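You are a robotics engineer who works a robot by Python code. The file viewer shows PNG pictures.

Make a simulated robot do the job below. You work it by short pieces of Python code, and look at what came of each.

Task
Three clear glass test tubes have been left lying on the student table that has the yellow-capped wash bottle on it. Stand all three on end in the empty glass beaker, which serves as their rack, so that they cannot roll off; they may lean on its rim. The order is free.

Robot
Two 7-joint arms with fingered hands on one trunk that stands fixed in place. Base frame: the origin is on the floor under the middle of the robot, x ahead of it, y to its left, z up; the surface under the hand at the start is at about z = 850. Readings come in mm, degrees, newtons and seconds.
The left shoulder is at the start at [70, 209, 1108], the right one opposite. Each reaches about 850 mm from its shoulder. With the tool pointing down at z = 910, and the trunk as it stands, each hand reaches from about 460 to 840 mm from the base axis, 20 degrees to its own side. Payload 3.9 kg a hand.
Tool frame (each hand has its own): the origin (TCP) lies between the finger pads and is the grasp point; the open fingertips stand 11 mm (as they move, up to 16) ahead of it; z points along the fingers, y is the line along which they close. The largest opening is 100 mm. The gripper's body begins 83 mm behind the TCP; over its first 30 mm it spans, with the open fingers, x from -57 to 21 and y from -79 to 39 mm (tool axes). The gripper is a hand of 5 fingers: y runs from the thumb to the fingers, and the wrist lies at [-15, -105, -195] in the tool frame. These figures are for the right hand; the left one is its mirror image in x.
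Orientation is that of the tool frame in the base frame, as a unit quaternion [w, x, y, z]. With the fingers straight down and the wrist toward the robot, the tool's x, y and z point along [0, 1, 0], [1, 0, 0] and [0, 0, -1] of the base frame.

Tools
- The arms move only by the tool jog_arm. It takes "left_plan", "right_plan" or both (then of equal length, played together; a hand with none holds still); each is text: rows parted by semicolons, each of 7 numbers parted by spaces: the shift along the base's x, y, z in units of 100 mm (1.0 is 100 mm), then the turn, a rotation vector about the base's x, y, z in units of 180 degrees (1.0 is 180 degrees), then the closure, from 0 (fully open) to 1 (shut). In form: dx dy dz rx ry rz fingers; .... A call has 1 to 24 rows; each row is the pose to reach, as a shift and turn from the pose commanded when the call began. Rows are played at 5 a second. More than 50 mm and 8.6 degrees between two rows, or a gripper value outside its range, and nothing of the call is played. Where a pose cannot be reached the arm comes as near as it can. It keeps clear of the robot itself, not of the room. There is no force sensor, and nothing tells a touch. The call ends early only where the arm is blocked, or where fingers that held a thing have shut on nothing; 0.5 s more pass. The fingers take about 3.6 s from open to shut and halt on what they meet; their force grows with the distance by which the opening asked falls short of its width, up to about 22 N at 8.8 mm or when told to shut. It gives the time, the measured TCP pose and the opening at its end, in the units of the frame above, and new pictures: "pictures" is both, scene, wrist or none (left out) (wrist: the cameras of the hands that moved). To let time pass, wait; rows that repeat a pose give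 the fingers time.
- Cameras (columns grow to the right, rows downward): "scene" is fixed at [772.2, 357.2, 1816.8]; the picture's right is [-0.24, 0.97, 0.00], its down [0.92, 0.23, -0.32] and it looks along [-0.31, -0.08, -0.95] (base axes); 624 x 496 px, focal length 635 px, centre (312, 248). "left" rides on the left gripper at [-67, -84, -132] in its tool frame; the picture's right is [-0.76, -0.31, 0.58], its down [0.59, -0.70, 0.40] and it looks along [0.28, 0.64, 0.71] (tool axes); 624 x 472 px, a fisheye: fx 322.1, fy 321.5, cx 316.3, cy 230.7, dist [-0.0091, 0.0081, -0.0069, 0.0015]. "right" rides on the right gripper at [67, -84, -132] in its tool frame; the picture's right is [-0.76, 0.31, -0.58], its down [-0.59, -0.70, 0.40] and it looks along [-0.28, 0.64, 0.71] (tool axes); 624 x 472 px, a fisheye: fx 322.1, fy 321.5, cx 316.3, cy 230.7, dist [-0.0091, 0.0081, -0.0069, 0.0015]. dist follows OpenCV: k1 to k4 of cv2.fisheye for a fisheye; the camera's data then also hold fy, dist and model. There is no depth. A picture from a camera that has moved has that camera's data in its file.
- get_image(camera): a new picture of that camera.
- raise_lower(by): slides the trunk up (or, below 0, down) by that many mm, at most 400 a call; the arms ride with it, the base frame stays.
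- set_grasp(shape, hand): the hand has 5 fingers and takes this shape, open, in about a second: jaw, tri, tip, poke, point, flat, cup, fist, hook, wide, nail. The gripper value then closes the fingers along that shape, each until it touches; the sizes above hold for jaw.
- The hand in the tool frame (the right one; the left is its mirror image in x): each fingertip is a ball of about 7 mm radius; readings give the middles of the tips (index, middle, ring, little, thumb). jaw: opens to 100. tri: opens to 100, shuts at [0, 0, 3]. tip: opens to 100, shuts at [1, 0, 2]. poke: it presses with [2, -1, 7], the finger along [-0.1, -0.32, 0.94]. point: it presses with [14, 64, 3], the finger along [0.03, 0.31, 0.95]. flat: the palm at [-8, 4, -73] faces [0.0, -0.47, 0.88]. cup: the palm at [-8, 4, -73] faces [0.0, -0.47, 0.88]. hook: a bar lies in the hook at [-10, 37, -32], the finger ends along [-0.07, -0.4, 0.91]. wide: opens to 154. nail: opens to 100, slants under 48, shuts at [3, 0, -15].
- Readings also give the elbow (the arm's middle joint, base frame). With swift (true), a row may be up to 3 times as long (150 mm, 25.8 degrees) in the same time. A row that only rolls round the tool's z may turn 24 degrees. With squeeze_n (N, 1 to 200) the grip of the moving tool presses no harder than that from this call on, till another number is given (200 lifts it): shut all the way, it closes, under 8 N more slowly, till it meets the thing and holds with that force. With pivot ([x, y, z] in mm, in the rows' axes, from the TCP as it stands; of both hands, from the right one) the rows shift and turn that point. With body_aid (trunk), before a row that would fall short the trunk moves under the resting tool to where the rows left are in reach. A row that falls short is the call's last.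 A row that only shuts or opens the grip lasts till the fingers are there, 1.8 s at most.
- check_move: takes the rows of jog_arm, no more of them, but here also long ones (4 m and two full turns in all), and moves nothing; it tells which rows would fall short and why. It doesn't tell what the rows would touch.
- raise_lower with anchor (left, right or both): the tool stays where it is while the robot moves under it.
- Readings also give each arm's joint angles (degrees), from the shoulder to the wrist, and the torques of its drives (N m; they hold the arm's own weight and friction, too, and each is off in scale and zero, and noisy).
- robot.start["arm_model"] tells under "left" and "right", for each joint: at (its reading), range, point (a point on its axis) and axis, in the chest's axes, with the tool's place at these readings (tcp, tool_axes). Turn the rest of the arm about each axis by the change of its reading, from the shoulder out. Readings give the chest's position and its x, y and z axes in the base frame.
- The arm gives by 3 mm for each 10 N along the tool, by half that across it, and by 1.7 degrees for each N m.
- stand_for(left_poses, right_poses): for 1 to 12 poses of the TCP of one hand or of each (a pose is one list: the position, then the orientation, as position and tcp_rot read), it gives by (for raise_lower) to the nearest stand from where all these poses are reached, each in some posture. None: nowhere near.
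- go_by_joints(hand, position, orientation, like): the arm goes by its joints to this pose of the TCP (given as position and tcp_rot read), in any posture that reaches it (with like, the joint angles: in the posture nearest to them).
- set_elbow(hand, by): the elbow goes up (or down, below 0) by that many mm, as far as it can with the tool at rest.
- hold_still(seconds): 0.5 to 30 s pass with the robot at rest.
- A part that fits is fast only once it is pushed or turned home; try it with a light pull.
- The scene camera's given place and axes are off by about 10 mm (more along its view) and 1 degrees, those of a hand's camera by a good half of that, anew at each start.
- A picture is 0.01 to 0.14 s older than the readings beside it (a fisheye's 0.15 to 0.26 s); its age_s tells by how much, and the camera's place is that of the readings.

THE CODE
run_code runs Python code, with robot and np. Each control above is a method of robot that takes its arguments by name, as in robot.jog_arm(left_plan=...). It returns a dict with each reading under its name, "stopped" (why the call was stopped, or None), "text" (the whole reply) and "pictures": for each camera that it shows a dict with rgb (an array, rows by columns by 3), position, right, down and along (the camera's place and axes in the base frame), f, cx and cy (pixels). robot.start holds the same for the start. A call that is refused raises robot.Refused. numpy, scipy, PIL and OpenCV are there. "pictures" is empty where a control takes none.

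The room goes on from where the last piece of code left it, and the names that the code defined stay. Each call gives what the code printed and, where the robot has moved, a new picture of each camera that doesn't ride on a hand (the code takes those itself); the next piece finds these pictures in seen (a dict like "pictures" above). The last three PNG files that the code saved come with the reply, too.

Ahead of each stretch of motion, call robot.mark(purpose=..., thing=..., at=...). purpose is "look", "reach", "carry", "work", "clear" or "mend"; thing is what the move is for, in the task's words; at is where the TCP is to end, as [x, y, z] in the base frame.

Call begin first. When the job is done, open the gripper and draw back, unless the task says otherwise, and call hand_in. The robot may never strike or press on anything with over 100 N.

Request:
begin()

```text
The code runs in /workdir/runs/start0.
clock: 0.0
left_position: [359.7, 470.6, 1188.1]
left_tcp_rot: [0.0, 0.53, 0.848, 0.001]
left_grip_width: 99.9
left_shape: jaw
left_fingertips: [[-6.5, 55.0, -0.5], [11.0, 57.1, 4.2], [28.5, 57.7, -0.6], [43.7, 54.0, -20.8], [0.4, -57.7, 2.8]]
left_joint angles: [139.1, 95.6, 96.1, 110.8, 18.4, 150.1, 149.6]
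left_joint torques: [4.18, -6.19, 6.19, -0.84, -0.38, -0.82, -0.03]
left_elbow: [71.0, 499.2, 1110.9]
right_position: [432.7, 0.9, 1206.4]
right_tcp_rot: [0.0, 0.53, 0.848, 0.0]
right_grip_width: 99.8
right_shape: jaw
right_fingertips: [[6.2, 54.4, -0.5], [-10.7, 56.5, 3.9], [-28.4, 57.1, 0.4], [-43.3, 53.3, -21.0], [0.4, -58.8, 3.5]]
right_joint angles: [169.6, 28.0, 53.2, 105.2, -24.8, -69.5, 51.9]
right_joint torques: [8.16, 0.84, 3.89, -7.18, -0.28, 0.49, -0.06]
right_elbow: [136.0, -323.9, 1367.1]
trunk travel left (down, up): [-749.0, 91.0]
chest position: [0.2, -0.9, 1107.5]
chest axes: [[1.0, 0.0, 0.0], [0.0, 1.0, 0.0], [0.0, 0.0, 1.0]]
at 0 s; pictures: scene
```

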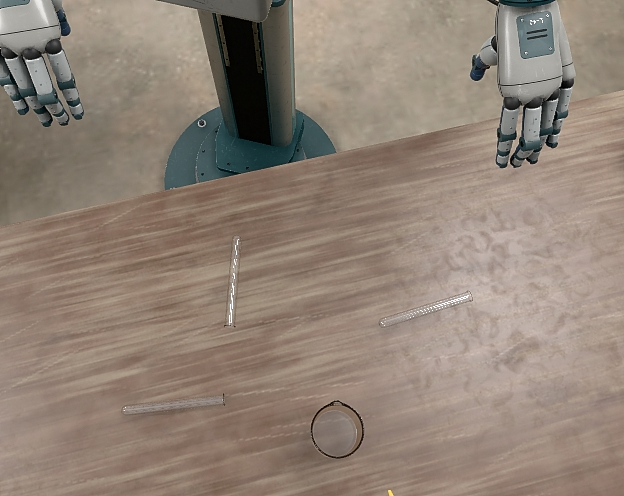

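```python
from PIL import Image
import cv2, json
s=robot.start
print({k:(v if k not in('pictures','text') else None) for k,v in s.items()})
p=s['pictures']['scene']
print({k:v for k,v in p.items() if k!='rgb'})
Image.fromarray(p['rgb']).crop((100,210,500,496)).resize((1600,1144),Image.BICUBIC).save('a.png')
L=robot.get_image(camera='left'); R=robot.get_image(camera='right')
print(L.keys())
for n,d in (('left',L),('right',R)):
    q=d['pictures'][n]; print({k:v for k,v in q.items() if k!='rgb'})
    Image.fromarray(q['rgb']).resize((1248,944),Image.BICUBIC).save(n+'.png')
```

```text
{'stopped': None, 'text': None, 'clock': 0.0, 'left_position': [359.7, 470.6, 1188.1], 'left_tcp_rot': [0.0, 0.53, 0.848, 0.001], 'left_grip_width': 99.9, 'left_shape': 'jaw', 'left_fingertips': [[-6.5, 55.0, -0.5], [11.0, 57.1, 4.2], [28.5, 57.7, -0.6], [43.7, 54.0, -20.8], [0.4, -57.7, 2.8]], 'left_joint angles': [139.1, 95.6, 96.1, 110.8, 18.4, 150.1, 149.6], 'left_joint torques': [4.18, -6.19, 6.19, -0.84, -0.38, -0.82, -0.03], 'left_elbow': [71.0, 499.2, 1110.9], 'right_position': [432.7, 0.9, 1206.4], 'right_tcp_rot': [0.0, 0.53, 0.848, 0.0], 'right_grip_width': 99.8, 'right_shape': 'jaw', 'right_fingertips': [[6.2, 54.4, -0.5], [-10.7, 56.5, 3.9], [-28.4, 57.1, 0.4], [-43.3, 53.3, -21.0], [0.4, -58.8, 3.5]], 'right_joint angles': [169.6, 28.0, 53.2, 105.2, -24.8, -69.5, 51.9], 'right_joint torques': [8.16, 0.84, 3.89, -7.18, -0.28, 0.49, -0.06], 'right_elbow': [136.0, -323.9, 1367.1], 'trunk travel left (down, up)': [-749.0, 91.0], 'chest position': [0.2, -0.9, 1107.5], 'chest axes': [[1.0, 0.0, 0.0], [0.0, 1.0, 0.0], [0.0, 0.0, 1.0]], 'pictures': None, 'arm_model': {'left': {'at': [139.08, 95.56, 96.07, 110.78, 18.36, 150.14, 149.6], 'range': [[-66.0, 170.0], [-23.0, 147.0], [-147.0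, 147.0], [2.0, 144.0], [-164.0, 164.0], [-164.0, 164.0], [-172.0, 172.0]], 'point': [[70.0, 139.5, 0.0], [70.0, 208.7, 0.0], [64.5, 294.8, -6.3], [68.6, 498.4, 3.2], [132.5, 498.6, 94.9], [259.4, 438.4, 275.8], [289.2, 452.9, 231.9]], 'axis': [[0.0, -1.0, 0.0], [-0.7556, 0.0, 0.655], [0.0635, -0.9953, 0.0732], [0.8203, 0.0103, -0.5718], [-0.5539, 0.263, -0.7899], [-0.9124, 0.3862, 0.1352], [-0.5414, -0.2635, 0.7984]], 'slides': [False, False, False, False, False, False, False], 'tcp': [360.6, 471.0, 80.9], 'tool_axes': [[-0.4381, 0.8989, -0.0004], [0.8989, 0.4381, 0.0003], [0.0005, -0.0002, -1.0]]}, 'right': {'at': [169.6, 28.01, 53.25, 105.22, -24.78, -69.5, 51.9], 'range': [[-66.0, 170.0], [-23.0, 147.0], [-147.0, 147.0], [2.0, 144.0], [-164.0, 164.0], [-164.0, 164.0], [-172.0, 172.0]], 'point': [[70.0, -139.5, 0.0], [70.0, -208.8, 0.0], [83.8, -249.4, 75.1], [135.4, -323.1, 258.0], [208.8, -244.2, 287.6], [344.4, -59.6, 293.3], [374.1, -45.0, 249.4]], 'axis': [[0.0, -1.0, 0.0], [0.9836, 0.0, -0.1805], [0.1594, -0.4697, 0.8683], [-0.7373, 0.5283, 0.4211], [0.5916, 0.8058, 0.025], [0.9939, -0.1094, 0.0105], [0.5407, 0.2642, -0.7987]], 'slides': [False, False, False, False, False, False, False], 'tcp': [432.3, 0.1, 98.3], 'tool_axes': [[-0.4386, 0.8987, 0.0003], [0.8987, 0.4386, -0.0001], [-0.0002, 0.0002, -1.0]]}}}
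{'position': array([ 772.2,  357.2, 1816.8]), 'right': array([-0.2397,  0.9708,  0.    ]), 'down': array([ 0.9204,  0.2273, -0.3183]), 'along': array([-0.309 , -0.0763, -0.948 ]), 'f': 634.8, 'cx': 312.0, 'cy': 248.0, 'age_s': 0.043}
dict_keys(['stopped', 'text', 'taken', 'pictures'])
{'position': array([ 313.7,  374.8, 1319.2]), 'right': array([ 0.0563, -0.8151, -0.5767]), 'down': array([-0.8892,  0.2217, -0.4001]), 'along': array([ 0.4539,  0.5353, -0.7123]), 'f': 322.1, 'cx': 316.3, 'cy': 230.7, 'fy': 321.5, 'dist': array([-0.0091,  0.0081, -0.0069,  0.0015]), 'model': 'fisheye', 'age_s': 0.207}
{'position': array([ 326.8,   22.1, 1338.6]), 'right': array([ 0.6091, -0.5452,  0.5759]), 'down': array([-0.3735, -0.8379, -0.3981]), 'along': array([ 0.6997,  0.0275, -0.714 ]), 'f': 322.1, 'cx': 316.3, 'cy': 230.7, 'fy': 321.5, 'dist': array([-0.0091,  0.0081, -0.0069,  0.0015]), 'model': 'fisheye', 'age_s': 0.191}
at 0 s; pictures: a.png, left.png, right.png
```

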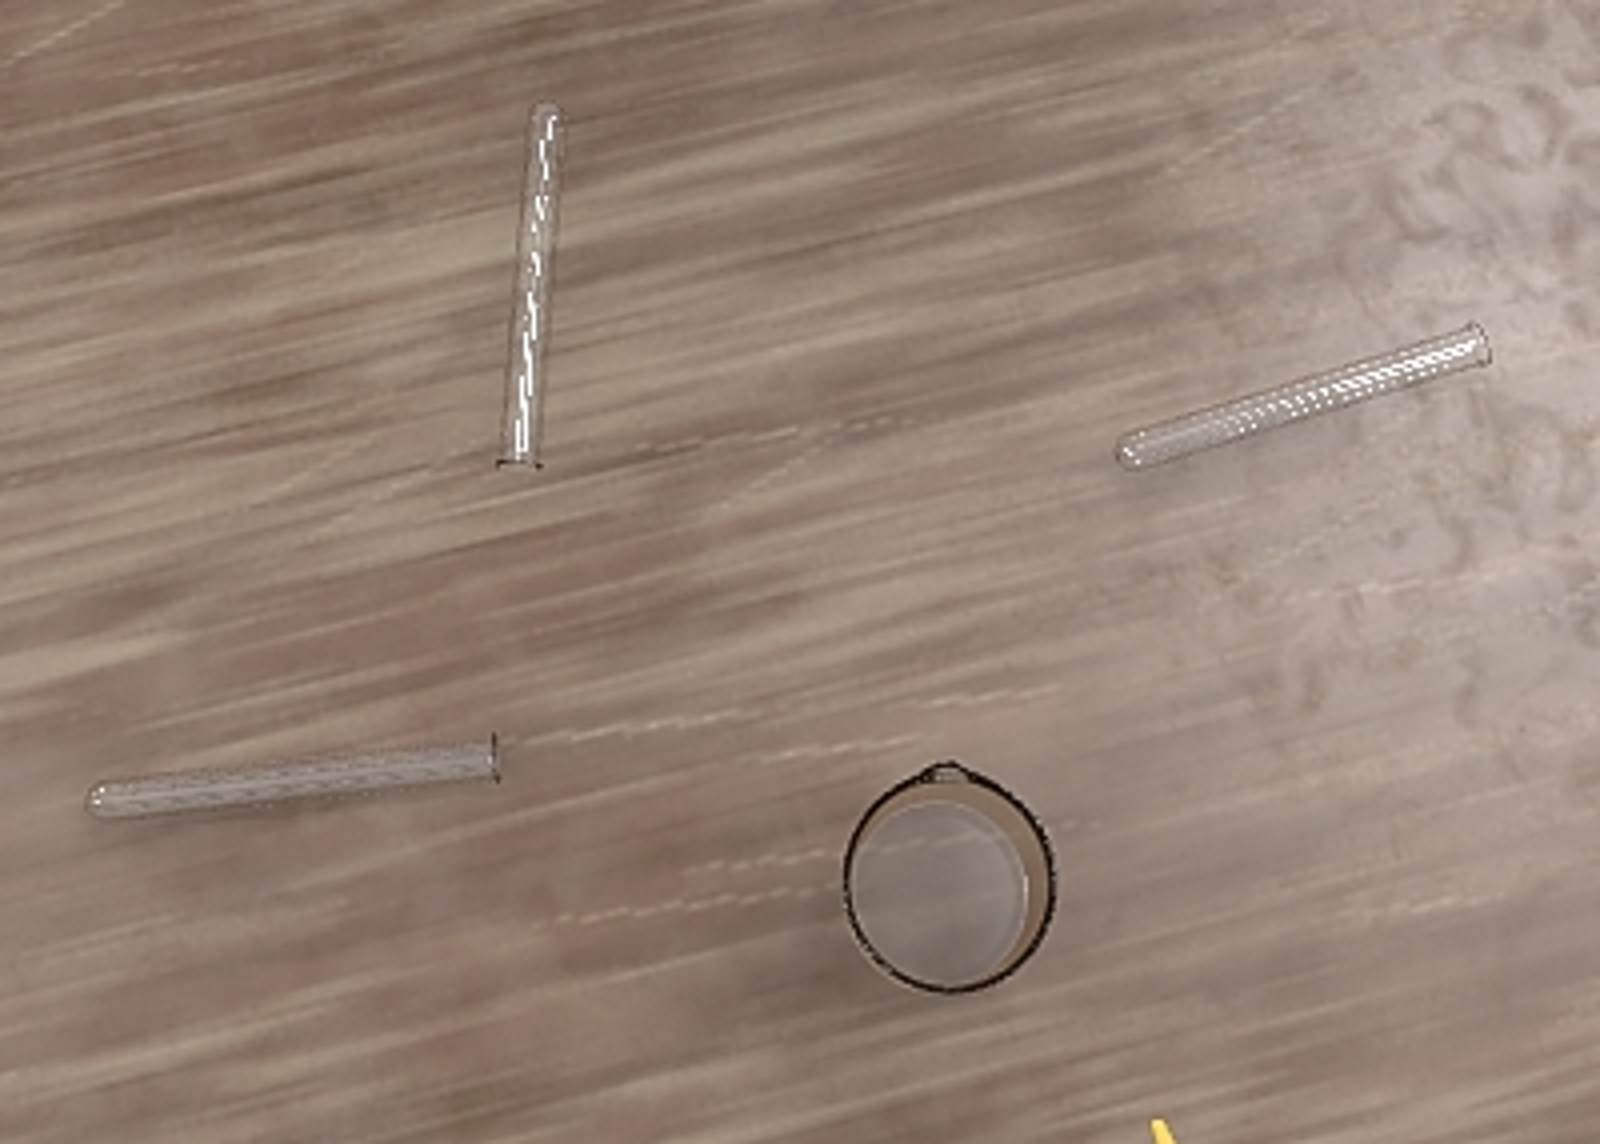

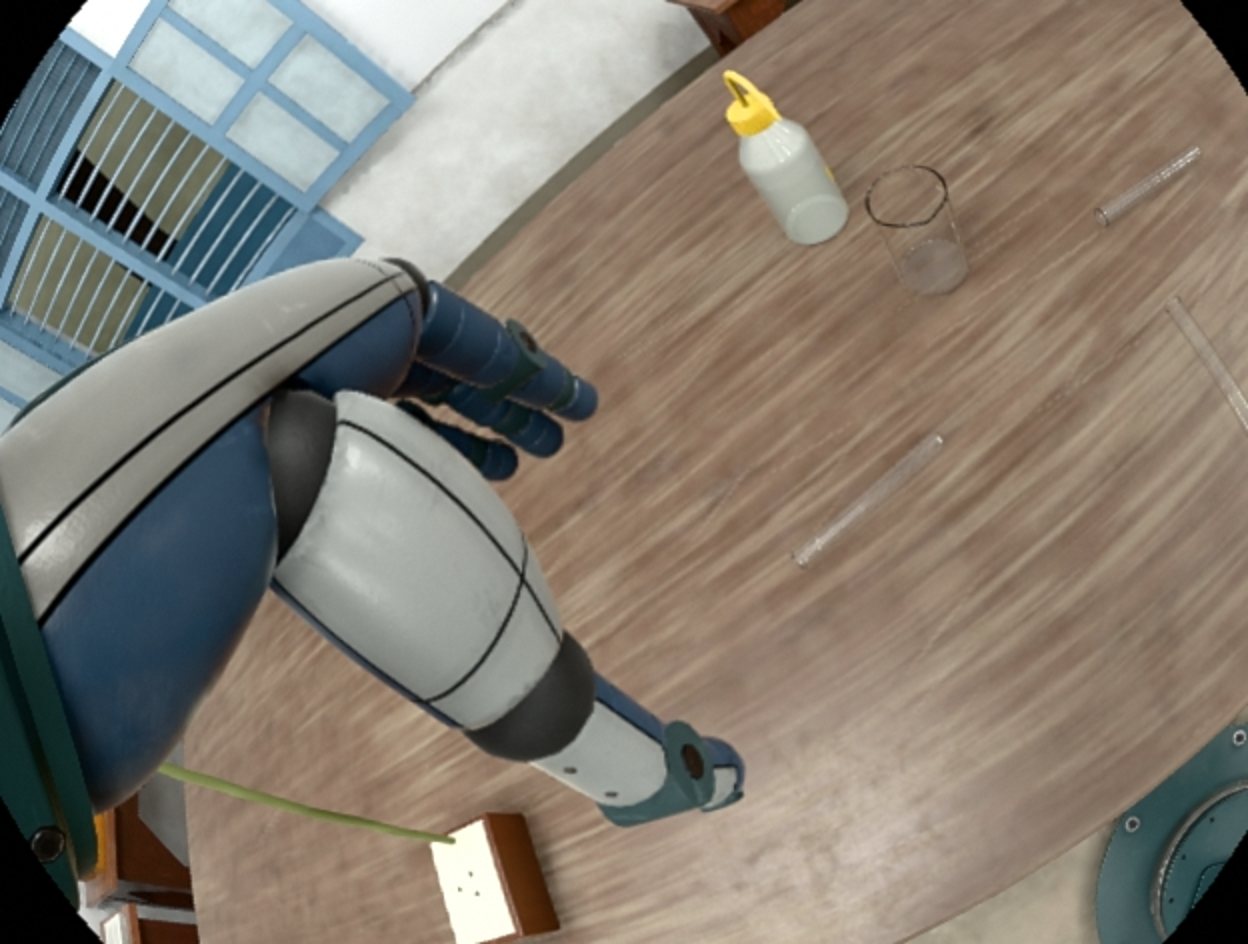

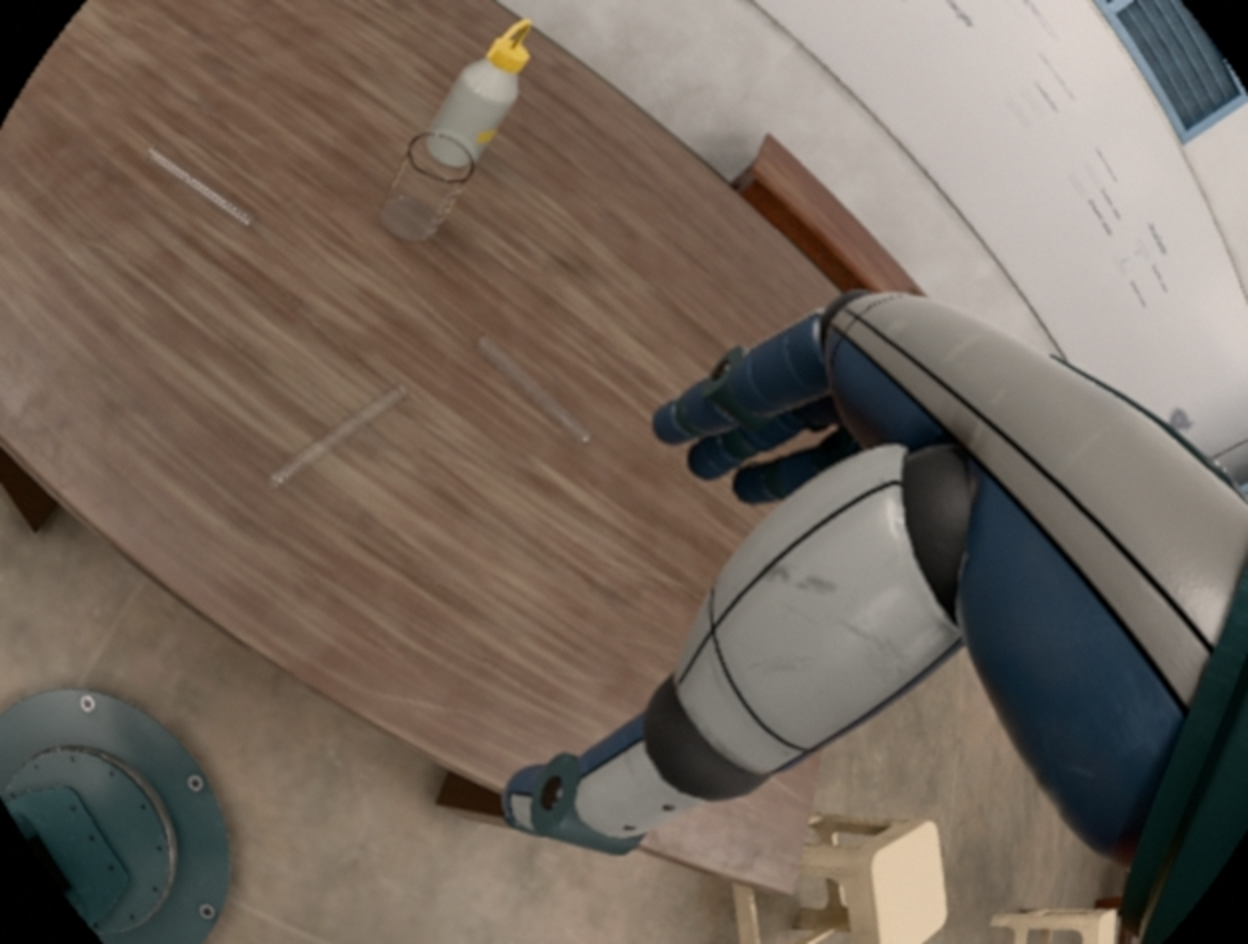

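```python
from scipy.spatial.transform import Rotation as Rot
from scipy.optimize import least_squares
S0=p; L0=L['pictures']['left']; R0=R['pictures']['right']
def ray(c,u,v):
    if c.get('model')=='fisheye':
        K=np.array([[c['f'],0,c['cx']],[0,c['fy'],c['cy']],[0,0,1.]])
        x=(u-c['cx'])/c['f']; y=(v-c['cy'])/c['fy']; td=np.hypot(x,y); t=td; k=c['dist']
        for i in range(20):
            t=td/(1+k[0]*t**2+k[1]*t**4+k[2]*t**6+k[3]*t**8)
        d=np.array([np.sin(t)*x/td,np.sin(t)*y/td,np.cos(t)])
    else:
        d=np.array([(u-c['cx'])/c['f'],(v-c['cy'])/c['f'],1.])
    w=d[0]*np.array(c['right'])+d[1]*np.array(c['down'])+d[2]*np.array(c['along'])
    return np.array(c['position'],float),w/np.linalg.norm(w)
def proj(c,P):
    P=np.atleast_2d(P)-c['position']
    x=P@c['right'];y=P@c['down'];z=P@c['along']
    if c.get('model')=='fisheye':
        r=np.hypot(x,y);t=np.arctan2(r,z);k=c['dist']
        td=t*(1+k[0]*t**2+k[1]*t**4+k[2]*t**6+k[3]*t**8)
        return np.stack([c['cx']+c['f']*td*x/r,c['cy']+c['fy']*td*y/r],-1)
    return np.stack([c['cx']+c['f']*x/z,c['cy']+c['f']*y/z],-1)
def onz(c,u,v,z):
    o,d=ray(c,u,v);return o+d*(z-o[2])/d[2]
def tri(rs):
    A=np.zeros((3,3));b=np.zeros(3)
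    for o,d in rs:
        M=np.eye(3)-np.outer(d,d);A+=M;b+=M@o
    P=np.linalg.solve(A,b)
    return P,[round(float(np.linalg.norm(np.cross(P-o,d))),1) for o,d in rs]
def crop(c,box,k,name,pts=None,grid=True):
    im=Image.fromarray(c['rgb']).crop(box); im=im.resize((im.width*k,im.height*k),Image.BICUBIC)
    a=np.array(im).copy()
    if grid:
        for u in range((box[0]//10+1)*10,box[2],10):
            X=int((u-box[0]+.5)*k); cv2.line(a,(X,0),(X,8),(255,255,0),1)
            if u%20==0: cv2.putText(a,str(u),(X-14,22),0,.45,(255,255,0),1)
        for v in range((box[1]//10+1)*10,box[3],10):
            Y=int((v-box[1]+.5)*k); cv2.line(a,(0,Y),(8,Y),(255,255,0),1)
            if v%20==0: cv2.putText(a,str(v),(10,Y+5),0,.45,(255,255,0),1)
    if pts is not None:
        for u,v in pts: cv2.circle(a,(int((u-box[0]+.5)*k),int((v-box[1]+.5)*k)),2,(0,255,0),-1)
    Image.fromarray(a).save(name)
np.set_printoptions(precision=1,suppress=True)
crop(L0,(380,20,624,300),5,'a.png')
crop(R0,(60,0,320,260),5,'b.png')
def sc(X,Y): return (100+X/4-.5,210+Y/4-.5)
def h(X,Y): return (X/2-.5,Y/2-.5)
obs={'A_bot':(sc(547,101),None,h(272,486)),'A_top':(sc(520,466),h(1172,301),h(405,390)),
'B_bot':(sc(86,802),h(1199,150),h(589,441)),'B_top':(sc(496,757),h(1101,217),h(482,343)),
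'C_bot':(sc(1116,456),h(942,438),h(251,222)),'C_top':(sc(1483,343),h(798,560),h(151,152)),
'rim':(sc(950,884),h(907,196),h(441,157)),'base':(sc(938,893),h(933,267),h(408,217))}
for k,o in obs.items():
    rs=[ray(c,*uv) for c,uv in zip((S0,L0,R0),o) if uv]
    print(k,*tri(rs),[onz(c,*uv,858) for c,uv in zip((S0,L0,R0),o) if uv])
```

```text
A_bot [462.8 163.1 861.2] [7.8, 7.8] [array([467. , 156.7, 858. ]), array([458.6, 170.1, 858. ])]
A_top [611.5 196.2 865.7] [7.4, 5.4, 7.4] [array([612.2, 187.7, 858. ]), array([621.5, 196.1, 858. ]), array([608.6, 201.9, 858. ])]
B_bot [769.5  78.6 860.4] [9.4, 7.1, 8.7] [array([770.3,  68.1, 858. ]), array([779. ,  80.4, 858. ]), array([761.5,  82.6, 858. ])]
B_top [718.  217.8 861.5] [7.7, 7.4, 7.3] [array([718.8, 209.5, 858. ]), array([728.1, 220.9, 858. ]), array([712.1, 220.2, 858. ])]
C_bot [549.2 416.8 864.2] [10.6, 4.8, 8.3] [array([553.7, 408.2, 858. ]), array([554.5, 422. , 858. ]), array([545.3, 427. , 858. ])]
C_top [472.9 543.  867.3] [8.9, 4.9, 6.3] [array([475.9, 537.4, 858. ]), array([477.7, 551.7, 858. ]), array([470.1, 556.5, 858. ])]
rim [723.3 387.7 950. ] [8.7, 4.9, 7.7] [array([722.5, 382.4, 858. ]), array([831.7, 395.6, 858. ]), array([807. , 476.9, 858. ])]
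base [722.7 388.2 858.5] [10.2, 6.0, 7.7] [array([726.7, 378.8, 858. ]), array([727.3, 393.4, 858. ]), array([715.4, 391.4, 858. ])]
at 0 s; pictures: a.png, b.png
```

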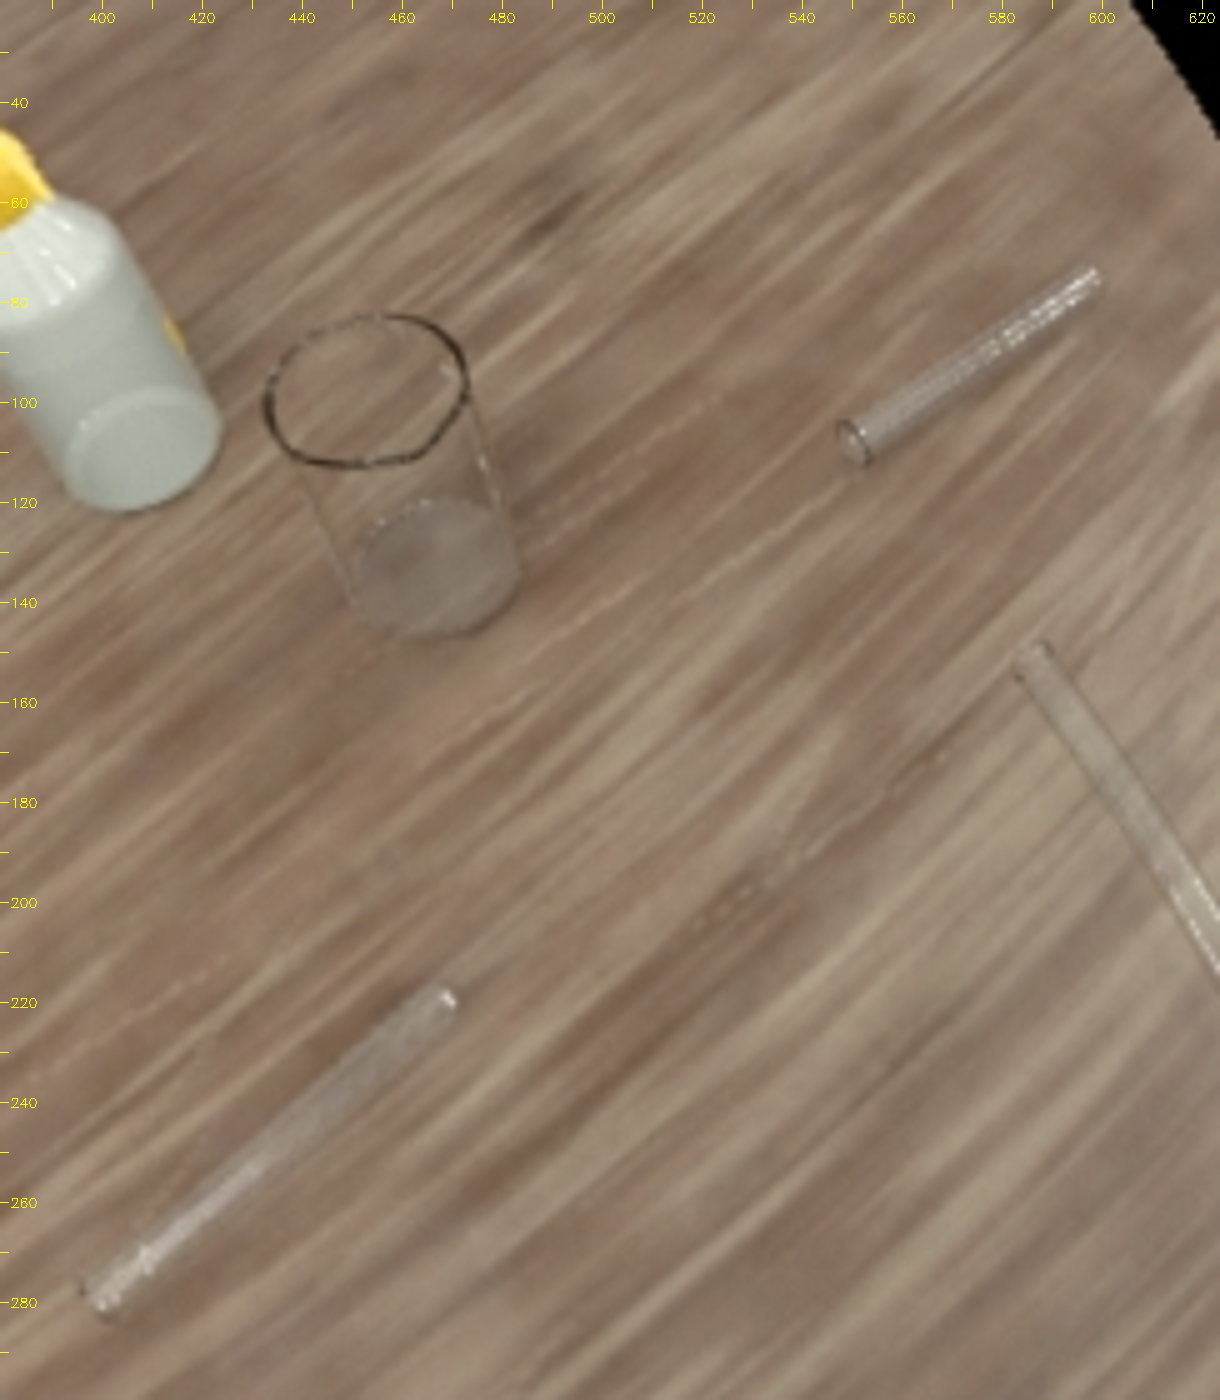

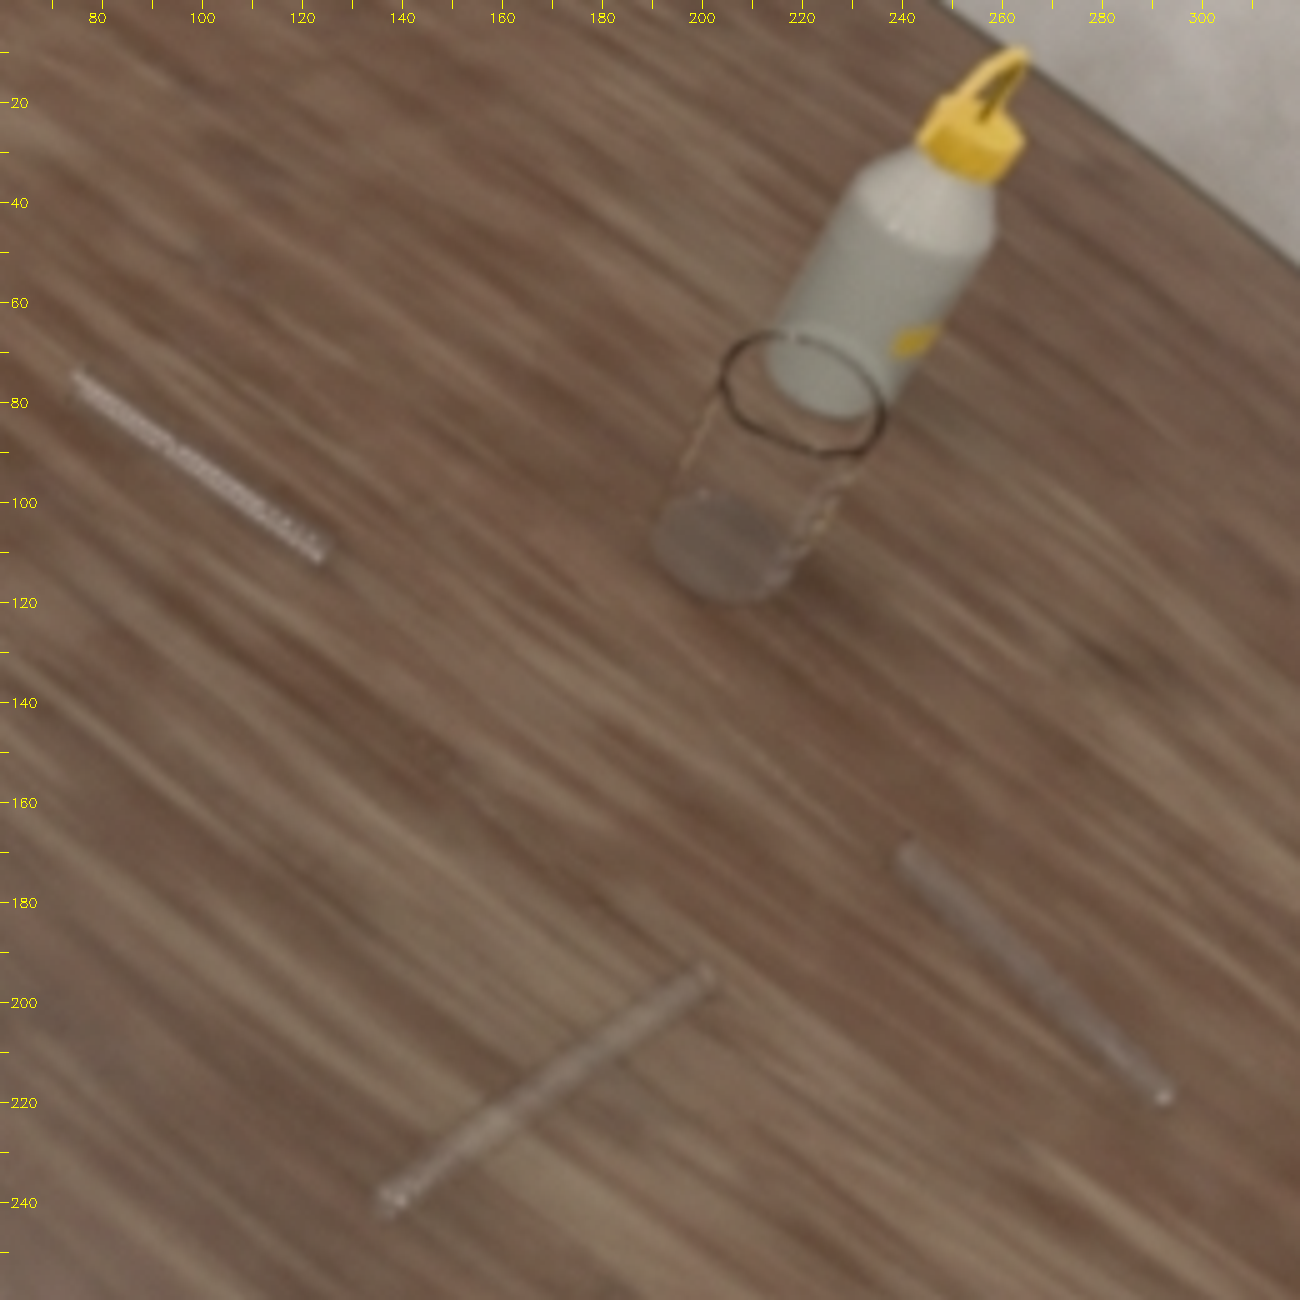

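```python
print('edge',onz(S0,0,226,850),onz(S0,623,90,850))
print('bottle base',tri([ray(L0,408,109),ray(R0,226,72)]),'top',tri([ray(L0,*h(730,73)),ray(R0,*h(526,22))]))
print('box',onz(L0,*h(523,815),850),onz(L0,*h(559,928),850))
AM=robot.start['arm_model']
def fk(q,hand='left',chest=np.array([0.2,-0.9,1107.5])):
    m=AM[hand]; Rm=np.eye(3); t=np.zeros(3); pts=[];axs=[]
    for i in range(7):
        a=np.array(m['axis'][i]);a=a/np.linalg.norm(a);pp=np.array(m['point'][i])
        pts.append(Rm@pp+t+chest);axs.append(Rm@a)
        Ri=Rot.from_rotvec(a*np.radians(q[i]-m['at'][i])).as_matrix()
        t=Rm@(pp-Ri@pp)+t; Rm=Rm@Ri
    return Rm@np.array(m['tcp'])+t+chest, Rm@np.array(m['tool_axes']).T, np.array(pts), np.array(axs)
def q2R(q): return Rot.from_quat([q[1],q[2],q[3],q[0]])
def R2q(r): 
    q=r.as_quat(); return [float(q[3]),float(q[0]),float(q[1]),float(q[2])]
RD=Rot.from_matrix(np.array([[0,1,0],[1,0,0],[0,0,-1.]]).T)
def ori(yaw,roll=0): return Rot.from_euler('z',yaw,degrees=True)*Rot.from_euler('x',roll,degrees=True)*RD
def ik(P,Rt,q0,hand='left',chest=np.array([0.2,-0.9,1107.5]),w=0.02):
    rg=np.array(AM[hand]['range'])
    def f(q):
        p_,R_,_,_=fk(q,hand,chest)
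        return np.r_[p_-P,300*(Rot.from_matrix(R_)*Rt.inv()).as_rotvec(),w*(q-q0)]
    r=least_squares(f,np.clip(q0,rg[:,0]+.1,rg[:,1]-.1),bounds=(rg[:,0],rg[:,1]))
    return r.x,np.linalg.norm(r.fun[:6])
from scipy.spatial.transform import Slerp
def sim(way,q0,chest=np.array([0.2,-0.9,1107.5]),n=10):
    q=np.array(q0,float);P0,R0_,_,_=fk(q,chest=chest);R0_=Rot.from_matrix(R0_)
    for P,Rt in way:
        sl=Slerp([0,1],Rot.concatenate([R0_,Rt]));e=0
        for t in np.linspace(0,1,n+1)[1:]:
            q,er=ik(P0+(np.array(P)-P0)*t,sl(t),q,chest=chest);e=max(e,er)
        pts=fk(q,chest=chest)[2]
        print(np.array(P),q,'err %.1f'%e,'elbow',pts[3],'wr',pts[5])
        P0=np.array(P,float);R0_=Rt
    return q
def rows(way,P0,R0_):
    out=[]
    for P,Rt,g in way:
        d=(np.array(P)-P0)/100; rv=(Rt*R0_.inv()).as_rotvec()/np.pi
        out.append(' '.join('%.5f'%x for x in [*d,*rv,g]))
    return '; '.join(out)
q0=s['left_joint angles']; Pc=np.array(s['left_position']); Rc=q2R(s['left_tcp_rot'])
for py in (0,-30,-55):
    print('place yaw',py)
    way=[([486,522,960],ori(31)),([486,522,861],ori(31)),([500,510,960],ori(31)),([723,388,1100],ori(py,75)),([723,388,975],ori(py,75)),([690,350,1060],ori(py,75)),
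     ([727,194,960],ori(20)),([727,194,861],ori(20)),([727,194,960],ori(20)),([723,388,1100],ori(py,80)),([723,388,975],ori(py,80)),([690,350,1060],ori(py,75)),
     ([587,190,960],ori(-77.5)),([587,190,861],ori(-77.5)),([587,190,960],ori(-77.5)),([723,388,1100],ori(py,80)),([723,388,975],ori(py,80))]
    sim(way,q0,n=6)
    print(robot.check_move(left_plan=rows([(a,b,.5) for a,b in way],Pc,Rc))['text'])
```

```text
edge [ 542. -222.  850.] [ 42.7 738.6 850. ]
bottle base (array([836.9, 495.5, 861.2]), [2.8, 2.8]) top (array([ 822. ,  486.4, 1065. ]), [5.0, 5.0])
box [253.9 834.3 850. ] [147.8 778.7 850. ]
place yaw 0
[486 522 960] [170.  117.5  37.2 109.1  17.5 106.7 172. ] err 22.3 elbow [ 73.1 471.7 988.1] wr [ 367.5  490.1 1153.4]
[486 522 861] [170.  132.3  31.5 109.1   8.6  97.  172. ] err 21.6 elbow [ 63.4 431.2 923.2] wr [ 370.4  485.9 1053.9]
[500 510 960] [170.  117.7  36.8 110.   18.2 106.  172. ] err 37.0 elbow [ 73.1 471.3 987. ] wr [ 367.9  484.9 1152. ]
[ 723  388 1100] [ 96.9  36.7  88.5  68.5 -15.4 102.6 151.6] err 88.8 elbow [ 317.4  356.1 1136.6] wr [ 617.8  203.6 1164.9]
[723 388 975] [ 85.7  36.4  85.4  68.1 -19.9  99.2 165.3] err 0.0 elbow [ 319.   354.8 1086.5] wr [ 617.8  203.6 1039.9]
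[ 690  350 1060] [ 96.2  38.8  83.8  80.4 -20.3 113.7 153.8] err 0.0 elbow [ 312.2  365.4 1130.6] wr [ 584.8  165.6 1124.9]
[727 194 960] [ 69.1  16.  147.   62.6 -19.4 115.9 172. ] err 41.0 elbow [ 342.1  271.5 1030.4] wr [ 630.4  172.  1176.5]
[727 194 861] [ 63.1  15.7 147.   57.4 -12.9 104.7 172. ] err 75.4 elbow [ 332.8  270.  1002. ] wr [ 646.9  185.6 1094.1]
[727 194 960] [ 69.1  16.  147.   62.6 -19.4 115.9 172. ] err 69.8 elbow [ 342.1  271.5 1030.4] wr [ 630.4  172.  1176.5]
[ 723  388 1100] [ 77.6  33.  118.3  69.1 -41.2 104.  136.9] err 0.0 elbow [ 323.3  342.7 1066.1] wr [ 617.8  198.6 1148.6]
[723 388 975] [ 66.7  32.7 115.1  67.2 -44.6  99.4 151.5] err 0.0 elbow [ 311.2  341.  1017.5] wr [ 617.8  198.6 1023.6]
[ 690  350 1060] [ 74.   35.6 116.4  80.4 -43.6 116.1 137. ] err 0.0 elbow [ 313.9  354.  1051.3] wr [ 584.8  165.6 1124.9]
[587 190 960] [ 59.6  39.2 147.   79.8  48.2 116.9  92.6] err 0.0 elbow [ 284.1  377.6 1010.7] wr [ 578.8  295.9 1154.9]
[587 190 861] [ 48.5  39.2 147.   79.7  50.7 105.1  91.9] err 0.0 elbow [261.7 377.3 971.3] wr [ 578.8  295.9 1055.9]
[587 190 960] [ 60.4  40.2 145.2  79.8  50.4 115.4  93.4] err 0.0 elbow [ 283.2  380.9 1014.7] wr [ 578.8  295.9 1154.9]
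[ 723  388 1100] [ 80.   34.  114.   69.1 -38.3 104.3 138.7] err 0.0 elbow [ 322.6  346.2 1075.1] wr [ 617.8  198.6 1148.6]
[723 388 975] [ 69.1  33.6 110.8  67.2 -41.9  99.9 153.1] err 0.0 elbow [ 312.6  344.1 1026.4] wr [ 617.8  198.6 1023.6]
left hand would fall short: row 1, 2, 3, 4, 5, 6, 7, 8, 9, 10, 11, 12, 13 (row 1: joint 1, 7 at its end (1 is at the shoulder); short by 56.0 mm and 1.0 degrees; another posture of the arm reaches the last pose; with body_aid the robot looks for a place from which the rows are in reach)
left fingertips at the last pose, as now bent (base frame): [[779.0, 387.0, 970.0], [781.0, 394.0, 986.0], [782.0, 393.0, 1003.0], [778.0, 375.0, 1022.0], [666.0, 391.0, 975.0]]
place yaw -30
[486 522 960] [170.  117.5  37.2 109.1  17.5 106.7 172. ] err 22.3 elbow [ 73.1 471.7 988.1] wr [ 367.5  490.1 1153.4]
[486 522 861] [170.  132.3  31.5 109.1   8.6  97.  172. ] err 21.6 elbow [ 63.4 431.2 923.2] wr [ 370.4  485.9 1053.9]
[500 510 960] [170.  117.7  36.8 110.   18.2 106.  172. ] err 37.0 elbow [ 73.1 471.3 987. ] wr [ 367.9  484.9 1152. ]
[ 723  388 1100] [ 99.3  58.9  86.9  91.9   4.1  67.2 157.1] err 73.6 elbow [ 242.5  439.2 1134.3] wr [ 539.7  280.9 1164.9]
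[723 388 975] [ 82.1  58.7  89.6  91.5 -11.9  63.9 172. ] err 0.0 elbow [ 243.7  438.5 1083.3] wr [ 539.7  280.9 1039.9]
[ 690  350 1060] [ 91.   60.9  91.5 102.7  -6.3  76.7 159.4] err 0.0 elbow [ 236.2  445.2 1111.3] wr [ 506.7  242.9 1124.9]
[727 194 960] [ 69.1  16.  147.   62.6 -19.4 115.9 172. ] err 41.0 elbow [ 342.1  271.5 1030.4] wr [ 630.4  172.  1176.5]
[727 194 861] [ 63.1  15.7 147.   57.4 -12.9 104.7 172. ] err 75.4 elbow [ 332.7  270.  1002. ] wr [ 646.9  185.6 1094.1]
[727 194 960] [ 69.1  16.  147.   62.6 -19.4 115.9 172. ] err 69.8 elbow [ 342.1  271.5 1030.4] wr [ 630.4  172.  1176.5]
[ 723  388 1100] [ 59.7  49.9 137.5  93.2 -15.1  71.9 134. ] err 0.0 elbow [ 254.7  415.3 1025. ] wr [ 537.2  276.6 1148.6]
[723 388 975] [ 46.   49.5 136.   91.6 -26.8  63.1 151.1] err 0.0 elbow [230.9 413.5 981.8] wr [ 537.2  276.6 1023.6]
[ 690  350 1060] [ 54.7  51.5 136.9 102.7 -18.1  81.  137.4] err 0.0 elbow [ 242.1  420.7 1012.4] wr [ 506.7  242.9 1124.9]
[587 190 960] [ 61.3  41.2 143.4  79.8  52.6 114.   94.2] err 0.0 elbow [ 282.2  384.2 1018.7] wr [ 578.8  295.9 1154.9]
[587 190 861] [ 49.5  40.3 145.   79.7  53.  103.6  92.8] err 0.0 elbow [261.5 381.  975.9] wr [ 578.8  295.9 1055.9]
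[587 190 960] [ 61.3  41.2 143.4  79.8  52.6 113.9  94.2] err 0.0 elbow [ 282.2  384.2 1018.7] wr [ 578.8  295.9 1154.9]
[ 723  388 1100] [ 57.   47.8 141.7  93.2 -16.5  72.2 131.3] err 0.0 elbow [ 256.6  409.1 1014.3] wr [ 537.2  276.6 1148.6]
[723 388 975] [ 42.9  47.2 140.8  91.6 -27.7  62.5 148.1] err 0.0 elbow [229.8 406.6 969.9] wr [ 537.2  276.6 1023.6]
left hand would fall short: row 1, 2, 3, 4, 5, 6, 7, 8, 9, 10, 11, 12, 13 (row 1: joint 1, 7 at its end (1 is at the shoulder); short by 56.0 mm and 1.0 degrees; another posture of the arm reaches the last pose; with body_aid the robot looks for a place from which the rows are in reach)
left fingertips at the last pose, as now bent (base frame): [[771.0, 360.0, 970.0], [776.0, 365.0, 986.0], [777.0, 364.0, 1003.0], [764.0, 350.0, 1022.0], [675.0, 420.0, 975.0]]
place yaw -55
[486 522 960] [170.  117.5  37.2 109.1  17.5 106.7 172. ] err 22.3 elbow [ 73.1 471.7 988.1] wr [ 367.5  490.1 1153.4]
[486 522 861] [170.  132.3  31.5 109.1   8.6  97.  172. ] err 21.6 elbow [ 63.4 431.2 923.2] wr [ 370.4  485.9 1053.9]
[500 510 960] [170.  117.7  36.8 110.   18.2 106.  172. ] err 37.0 elbow [ 73.1 471.3 987. ] wr [ 367.9  484.9 1152. ]
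[ 723  388 1100] [104.9  70.6  81.   93.4  38.2  29.7 142.3] err 38.2 elbow [ 190.5  470.  1134.6] wr [ 511.6  368.4 1164.9]
[723 388 975] [ 79.1  70.5  92.7  93.    4.8  23.  172. ] err 0.0 elbow [ 192.2  469.6 1085.4] wr [ 511.6  368.4 1039.9]
[ 690  350 1060] [ 91.6  74.7  91.  105.6  19.5  36.2 154.6] err 0.0 elbow [ 174.7  478.  1110.9] wr [ 478.6  330.4 1124.9]
[727 194 960] [ 69.1  16.  147.   62.6 -19.4 115.9 172. ] err 41.0 elbow [ 342.1  271.5 1030.4] wr [ 630.4  172.  1176.5]
[727 194 861] [ 63.1  15.7 147.   57.4 -12.9 104.7 172. ] err 75.4 elbow [ 332.8  270.  1002. ] wr [ 646.9  185.6 1094.1]
[727 194 960] [ 69.1  16.  147.   62.6 -19.4 115.9 172. ] err 69.8 elbow [ 342.1  271.5 1030.4] wr [ 630.4  172.  1176.5]
[ 723  388 1100] [ 51.2  62.  146.4  95.2  28.9  40.5 117.5] err 0.0 elbow [ 202.6  454.4 1032.7] wr [ 507.5  365.5 1148.6]
[723 388 975] [ 35.3  60.2 147.   93.6  11.7  26.  137.6] err 0.0 elbow [181.5 449.8 993.5] wr [ 507.5  365.5 1023.6]
[ 690  350 1060] [ 46.1  66.3 144.7 105.6  21.6  45.2 130.3] err 0.0 elbow [ 182.   464.7 1033.7] wr [ 478.6  330.4 1124.9]
[587 190 960] [ 68.1  46.5 131.1  79.8  65.4 105.2  98.1] err 0.0 elbow [ 276.8  401.2 1045.4] wr [ 578.8  295.9 1154.9]
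[587 190 861] [ 56.7  46.2 131.6  79.7  66.4  94.4  96.8] err 0.0 elbow [ 261.2  400.4 1005.7] wr [ 578.8  295.9 1055.9]
[587 190 960] [ 68.1  46.5 131.1  79.8  65.4 105.2  98.1] err 0.0 elbow [ 276.8  401.2 1045.5] wr [ 578.8  295.9 1154.9]
[ 723  388 1100] [ 50.8  61.7 147.   95.2  28.9  40.7 117. ] err 0.0 elbow [ 203.   453.8 1031.3] wr [ 507.5  365.5 1148.6]
[723 388 975] [ 35.3  60.2 147.   93.6  11.7  26.  137.6] err 0.0 elbow [181.5 449.8 993.5] wr [ 507.5  365.5 1023.6]
left hand would fall short: row 1, 2, 3, 4, 5, 6, 7, 8, 9, 10, 11, 12, 13 (row 1: joint 1, 7 at its end (1 is at the shoulder); short by 56.0 mm and 1.0 degrees; another posture of the arm reaches the last pose; with body_aid the robot looks for a place from which the rows are in reach)
left fingertips at the last pose, as now bent (base frame): [[755.0, 343.0, 970.0], [761.0, 345.0, 986.0], [761.0, 344.0, 1003.0], [744.0, 337.0, 1022.0], [693.0, 438.0, 975.0]]
at 0 s; pictures: scene
```

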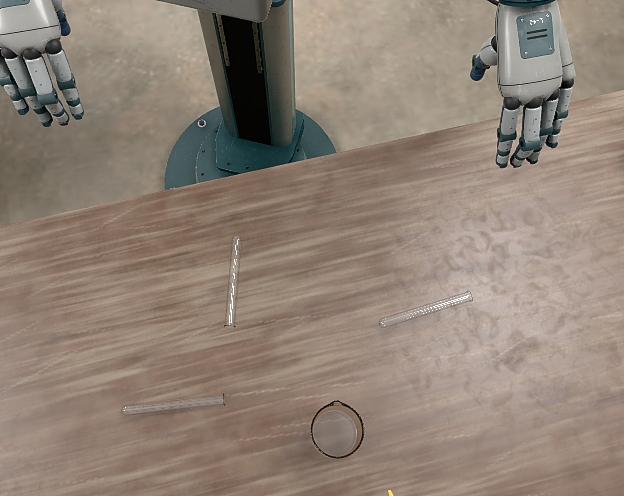

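```python
import time
rng=np.random.default_rng(0)
def fkq(q,hand='left',chest=np.array([0.2,-0.9,1107.5])):
    m=AMn[hand]; Rm=np.eye(3); t=np.zeros(3); pts=np.zeros((7,3));axs=np.zeros((7,3))
    for i in range(7):
        a=m['axis'][i];pp=m['point'][i];K=m['K'][i]
        pts[i]=Rm@pp+t+chest;axs[i]=Rm@a
        th=np.radians(q[i]-m['at'][i]);Ri=np.eye(3)+np.sin(th)*K+(1-np.cos(th))*m['K2'][i]
        t=Rm@(pp-Ri@pp)+t; Rm=Rm@Ri
    return Rm@m['tcp']+t+chest, Rm@m['T'], pts, axs
AMn={}
for hd in AM:
    m=AM[hd];ax=np.array(m['axis']);ax/=np.linalg.norm(ax,axis=1)[:,None]
    Ks=[np.array([[0,-a[2],a[1]],[a[2],0,-a[0]],[-a[1],a[0],0]]) for a in ax]
    AMn[hd]=dict(axis=ax,point=np.array(m['point']),at=np.array(m['at']),tcp=np.array(m['tcp']),T=Rot.from_matrix(np.array(m['tool_axes']).T).as_matrix(),K=Ks,K2=[k@k for k in Ks],rg=np.array(m['range']))
fk=fkq
def ik(P,Rt,q0,hand='left',chest=np.array([0.2,-0.9,1107.5]),w=0.02,mg=0):
    rg=AMn[hand]['rg']+np.array([mg,-mg]);Rti=Rt.as_matrix().T
    def f(q):
        p_,R_,_,_=fk(q,hand,chest)
        return np.r_[p_-P,300*Rot.from_matrix(R_@Rti).as_rotvec(),w*(q-q0)]
    def J(q):
        p_,R_,pts,axs=fk(q,hand,chest)
        return np.vstack([np.cross(axs,p_-pts).T*np.pi/180,300*axs.T*np.pi/180,w*np.eye(7)])
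    r=least_squares(f,np.clip(q0,rg[:,0]+.1,rg[:,1]-.1),J,bounds=(rg[:,0],rg[:,1]),max_nfev=60)
    return r.x,np.linalg.norm(r.fun[:6])
def allik(P,Rt,hand='left',cz=1107.5,n=60):
    rg=AMn[hand]['rg'];out=[];ch=np.array([0.2,-0.9,cz])
    for i in range(n):
        q,e=ik(np.array(P,float),Rt,rng.uniform(rg[:,0],rg[:,1]),hand,ch,w=0.002,mg=3)
        if e<.5: out.append(np.r_[q,fk(q,hand,ch)[2][3]])
    out=sorted(out,key=lambda r:(r[5]>0,r[9]));keep=[]
    for o in out:
        if all(np.abs(o[:7]-k[:7]).max()>22 for k in keep): keep.append(o)
    return keep
np.set_printoptions(linewidth=160)
for nm,P,Rt in (('C',[486,522,861],ori(31)),('B',[727,194,861],ori(20)),('A',[587,190,861],ori(-77.5)),('P0',[723,388,975],ori(0,80)),('P-40',[723,388,975],ori(-40,80))):
    print(nm)
    for k in allik(P,Rt): print('  ',k.round())
```

```text
C
   [  34.    0. -131.  107. -154. -114.   12.  246.  231.  878.]
   [ 157.  114.   30.  107. -107.  -84.   61.   54.  477. 1002.]
   [  75.  -18.  -95.  107.  161.  -89.  -34.  344.  146. 1036.]
   [ -37.   74. -142.  107. -105.  -76.   64.   50.  489. 1042.]
   [ 134.  104.   45.  107. -104.  -73.   65.   50.  493. 1059.]
   [ -63.   79. -122.  107. -103.  -69.   66.   51.  496. 1080.]
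   [  96.   99.   76.  107. -103.  -65.   67.   53.  497. 1099.]
   [  62.   99.  107.  107. -102.  -60.   68.   57.  497. 1124.]
   [  33.  103.  131.  107. -101.  -55.   69.   64.  494. 1152.]
   [ 164.   45.  -27.  107.  -98.  -18.   79.  148.  422. 1287.]
   [ 138.   10.  -41.  107.  110.  -24.  -91.  275.  277. 1301.]
   [ 150.   25.  -33.  107.  110.   -6. -116.  219.  344. 1315.]
   [  16.   19. -144.  107.  -28.  115.  139.  166.  320.  858.]
   [ 108.  100.   66.  107.   40.   67. -151.   52.  496. 1089.]
   [  81.   99.   90.  107.   44.   63. -147.   55.  497. 1110.]
   [  55.  100.  113.  107.   47.   59. -143.   59.  496. 1130.]
   [  98.  -16.  -75.  107.  -76.   70.   88.  353.  155. 1138.]
   [  29.  103.  135.  107.   52.   53. -139.   66.  493. 1158.]
   [ 120.   -6.  -55.  107.  -81.   47.   83.  328.  203. 1239.]
   [ 142.   15.  -38.  107.  -82.   18.   74.  257.  299. 1309.]
   [ 154.   31.  -31.  107.   48.    3.  -64.  197.  370. 1312.]
   [ 153.   29.  -32.  107.  -14.    2.    1.  204.  362. 1313.]
   [ 152.   28.  -32.  107.  -36.    2.   23.  206.  359. 1314.]
B
   [  72.   30.  111.   66. -114.  -86.   81.  324.  329. 1038.]
   [  98.   30.   68.   66.  -93.  -67.   86.  333.  328. 1131.]
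   [ 114.   18.   34.   66.  -72.  -47.   83.  336.  280. 1198.]
   [ 117.  -20.  -23.   66.   31.  -26.   22.  327.  120. 1210.]
   [ 121.   -5.   -0.   66.  -25.  -27.   58.  332.  184. 1228.]
   [  64.   26.  126.   66.    4.   91. -157.  320.  314. 1007.]
   [  78.   32.  101.   66.   24.   82. -144.  326.  334. 1059.]
   [  93.   31.   77.   66.   43.   71. -134.  331.  333. 1112.]
   [ 107.   25.   49.   66.   67.   57. -125.  335.  308. 1169.]
   [ 120.   -0.    6.   66.  127.   30. -130.  334.  204. 1228.]
A
   [  56.   46.  133.   80.  -57.  -95.  -26.  261.  399. 1003.]
   [  72.   52.  107.   80.  -48.  -82.  -34.  263.  417. 1055.]
   [  96.   52.   73.   80.  -32.  -68.  -45.  270.  417. 1120.]
   [ 116.   43.   40.   80.   -7.  -58.  -63.  282.  389. 1187.]
   [ -63.  138. -141.   80.   -6.  -57.  -63.  282.  388. 1189.]
   [ 124.   32.   22.   80.   16.  -55.  -77.  292.  352. 1226.]
   [ 122.  -13.  -29.   80.  101.  -86. -102.  326.  159. 1234.]
   [ 128.   21.    8.   80.   39.  -58.  -90.  302.  307. 1250.]
   [ 50.  41. 144.  80.  54. 103.  93. 261. 383. 978.]
   [  66.   50.  117.   80.   79.   86.   99.  262.  413. 1037.]
   [  91.   53.   80.   80.  106.   71.   98.  268.  419. 1107.]
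   [ 106.   49.   58.   80.  124.   63.   94.  274.  409. 1150.]
   [ -63.  138. -141.   80.  143.   57.   86.  282.  388. 1189.]
   [ 121.   38.   30.   80.  155.   56.   80.  287.  372. 1208.]
   [ 116.  -20.  -41.   80. -122.   96.   23.  329.  127. 1210.]
   [ 128.   10.   -4.   80. -155.   64.   47.  311.  260. 1260.]
P0
   [ 106.   27.   45.   67. -119.  -93.   59.  333.  318. 1161.]
   [ 113.  -20.  -28.   67.  -69.  -47.   63.  334.  122. 1191.]
   [ 116.   11.   17.   67. -102.  -79.   65.  339.  255. 1206.]
   [ 59.  29. 129.  67. -53.  97. 146. 307. 326. 989.]
   [  74.   35.  103.   67.  -37.  101.  156.  315.  348. 1043.]
   [  89.   35.   77.   67.  -20.  100.  167.  323.  348. 1096.]
   [ 111.   21.   34.   67.   17.   88. -169.  336.  296. 1183.]
   [ 113.  -20.  -28.   67.   87.   47. -142.  334.  122. 1191.]
   [ 117.    7.   11.   67.   41.   75. -155.  339.  237. 1211.]
   [ 117.   -7.   -9.   67.   64.   60. -146.  338.  175. 1212.]
P-40
   [  39.  -20. -144.   94.  -10.   48.   45.  263.  126.  907.]
   [ 39.  53. 144.  94. -16.  48. 148. 207. 427. 977.]
   [  64.   63.  109.   94.  -16.   49.  169.  215.  452. 1048.]
   [ 102.   62.   62.   94.  -17.   50. -169.  230.  449. 1127.]
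   [ -63.  125. -139.   94.  -17.   51. -156.  241.  433. 1169.]
   [ 120.   53.   36.   94.  -16.   51. -153.  245.  427. 1181.]
   [ 120.  -20.  -36.   94.  -12.   52.  -58.  322.  126. 1225.]
   [ 131.   34.   12.   94.  -16.   52. -128.  271.  366. 1245.]
   [ 132.    9.   -9.   94.  -14.   53.  -96.  302.  256. 1275.]
at 0 s; pictures: none, as the robot has not moved
```

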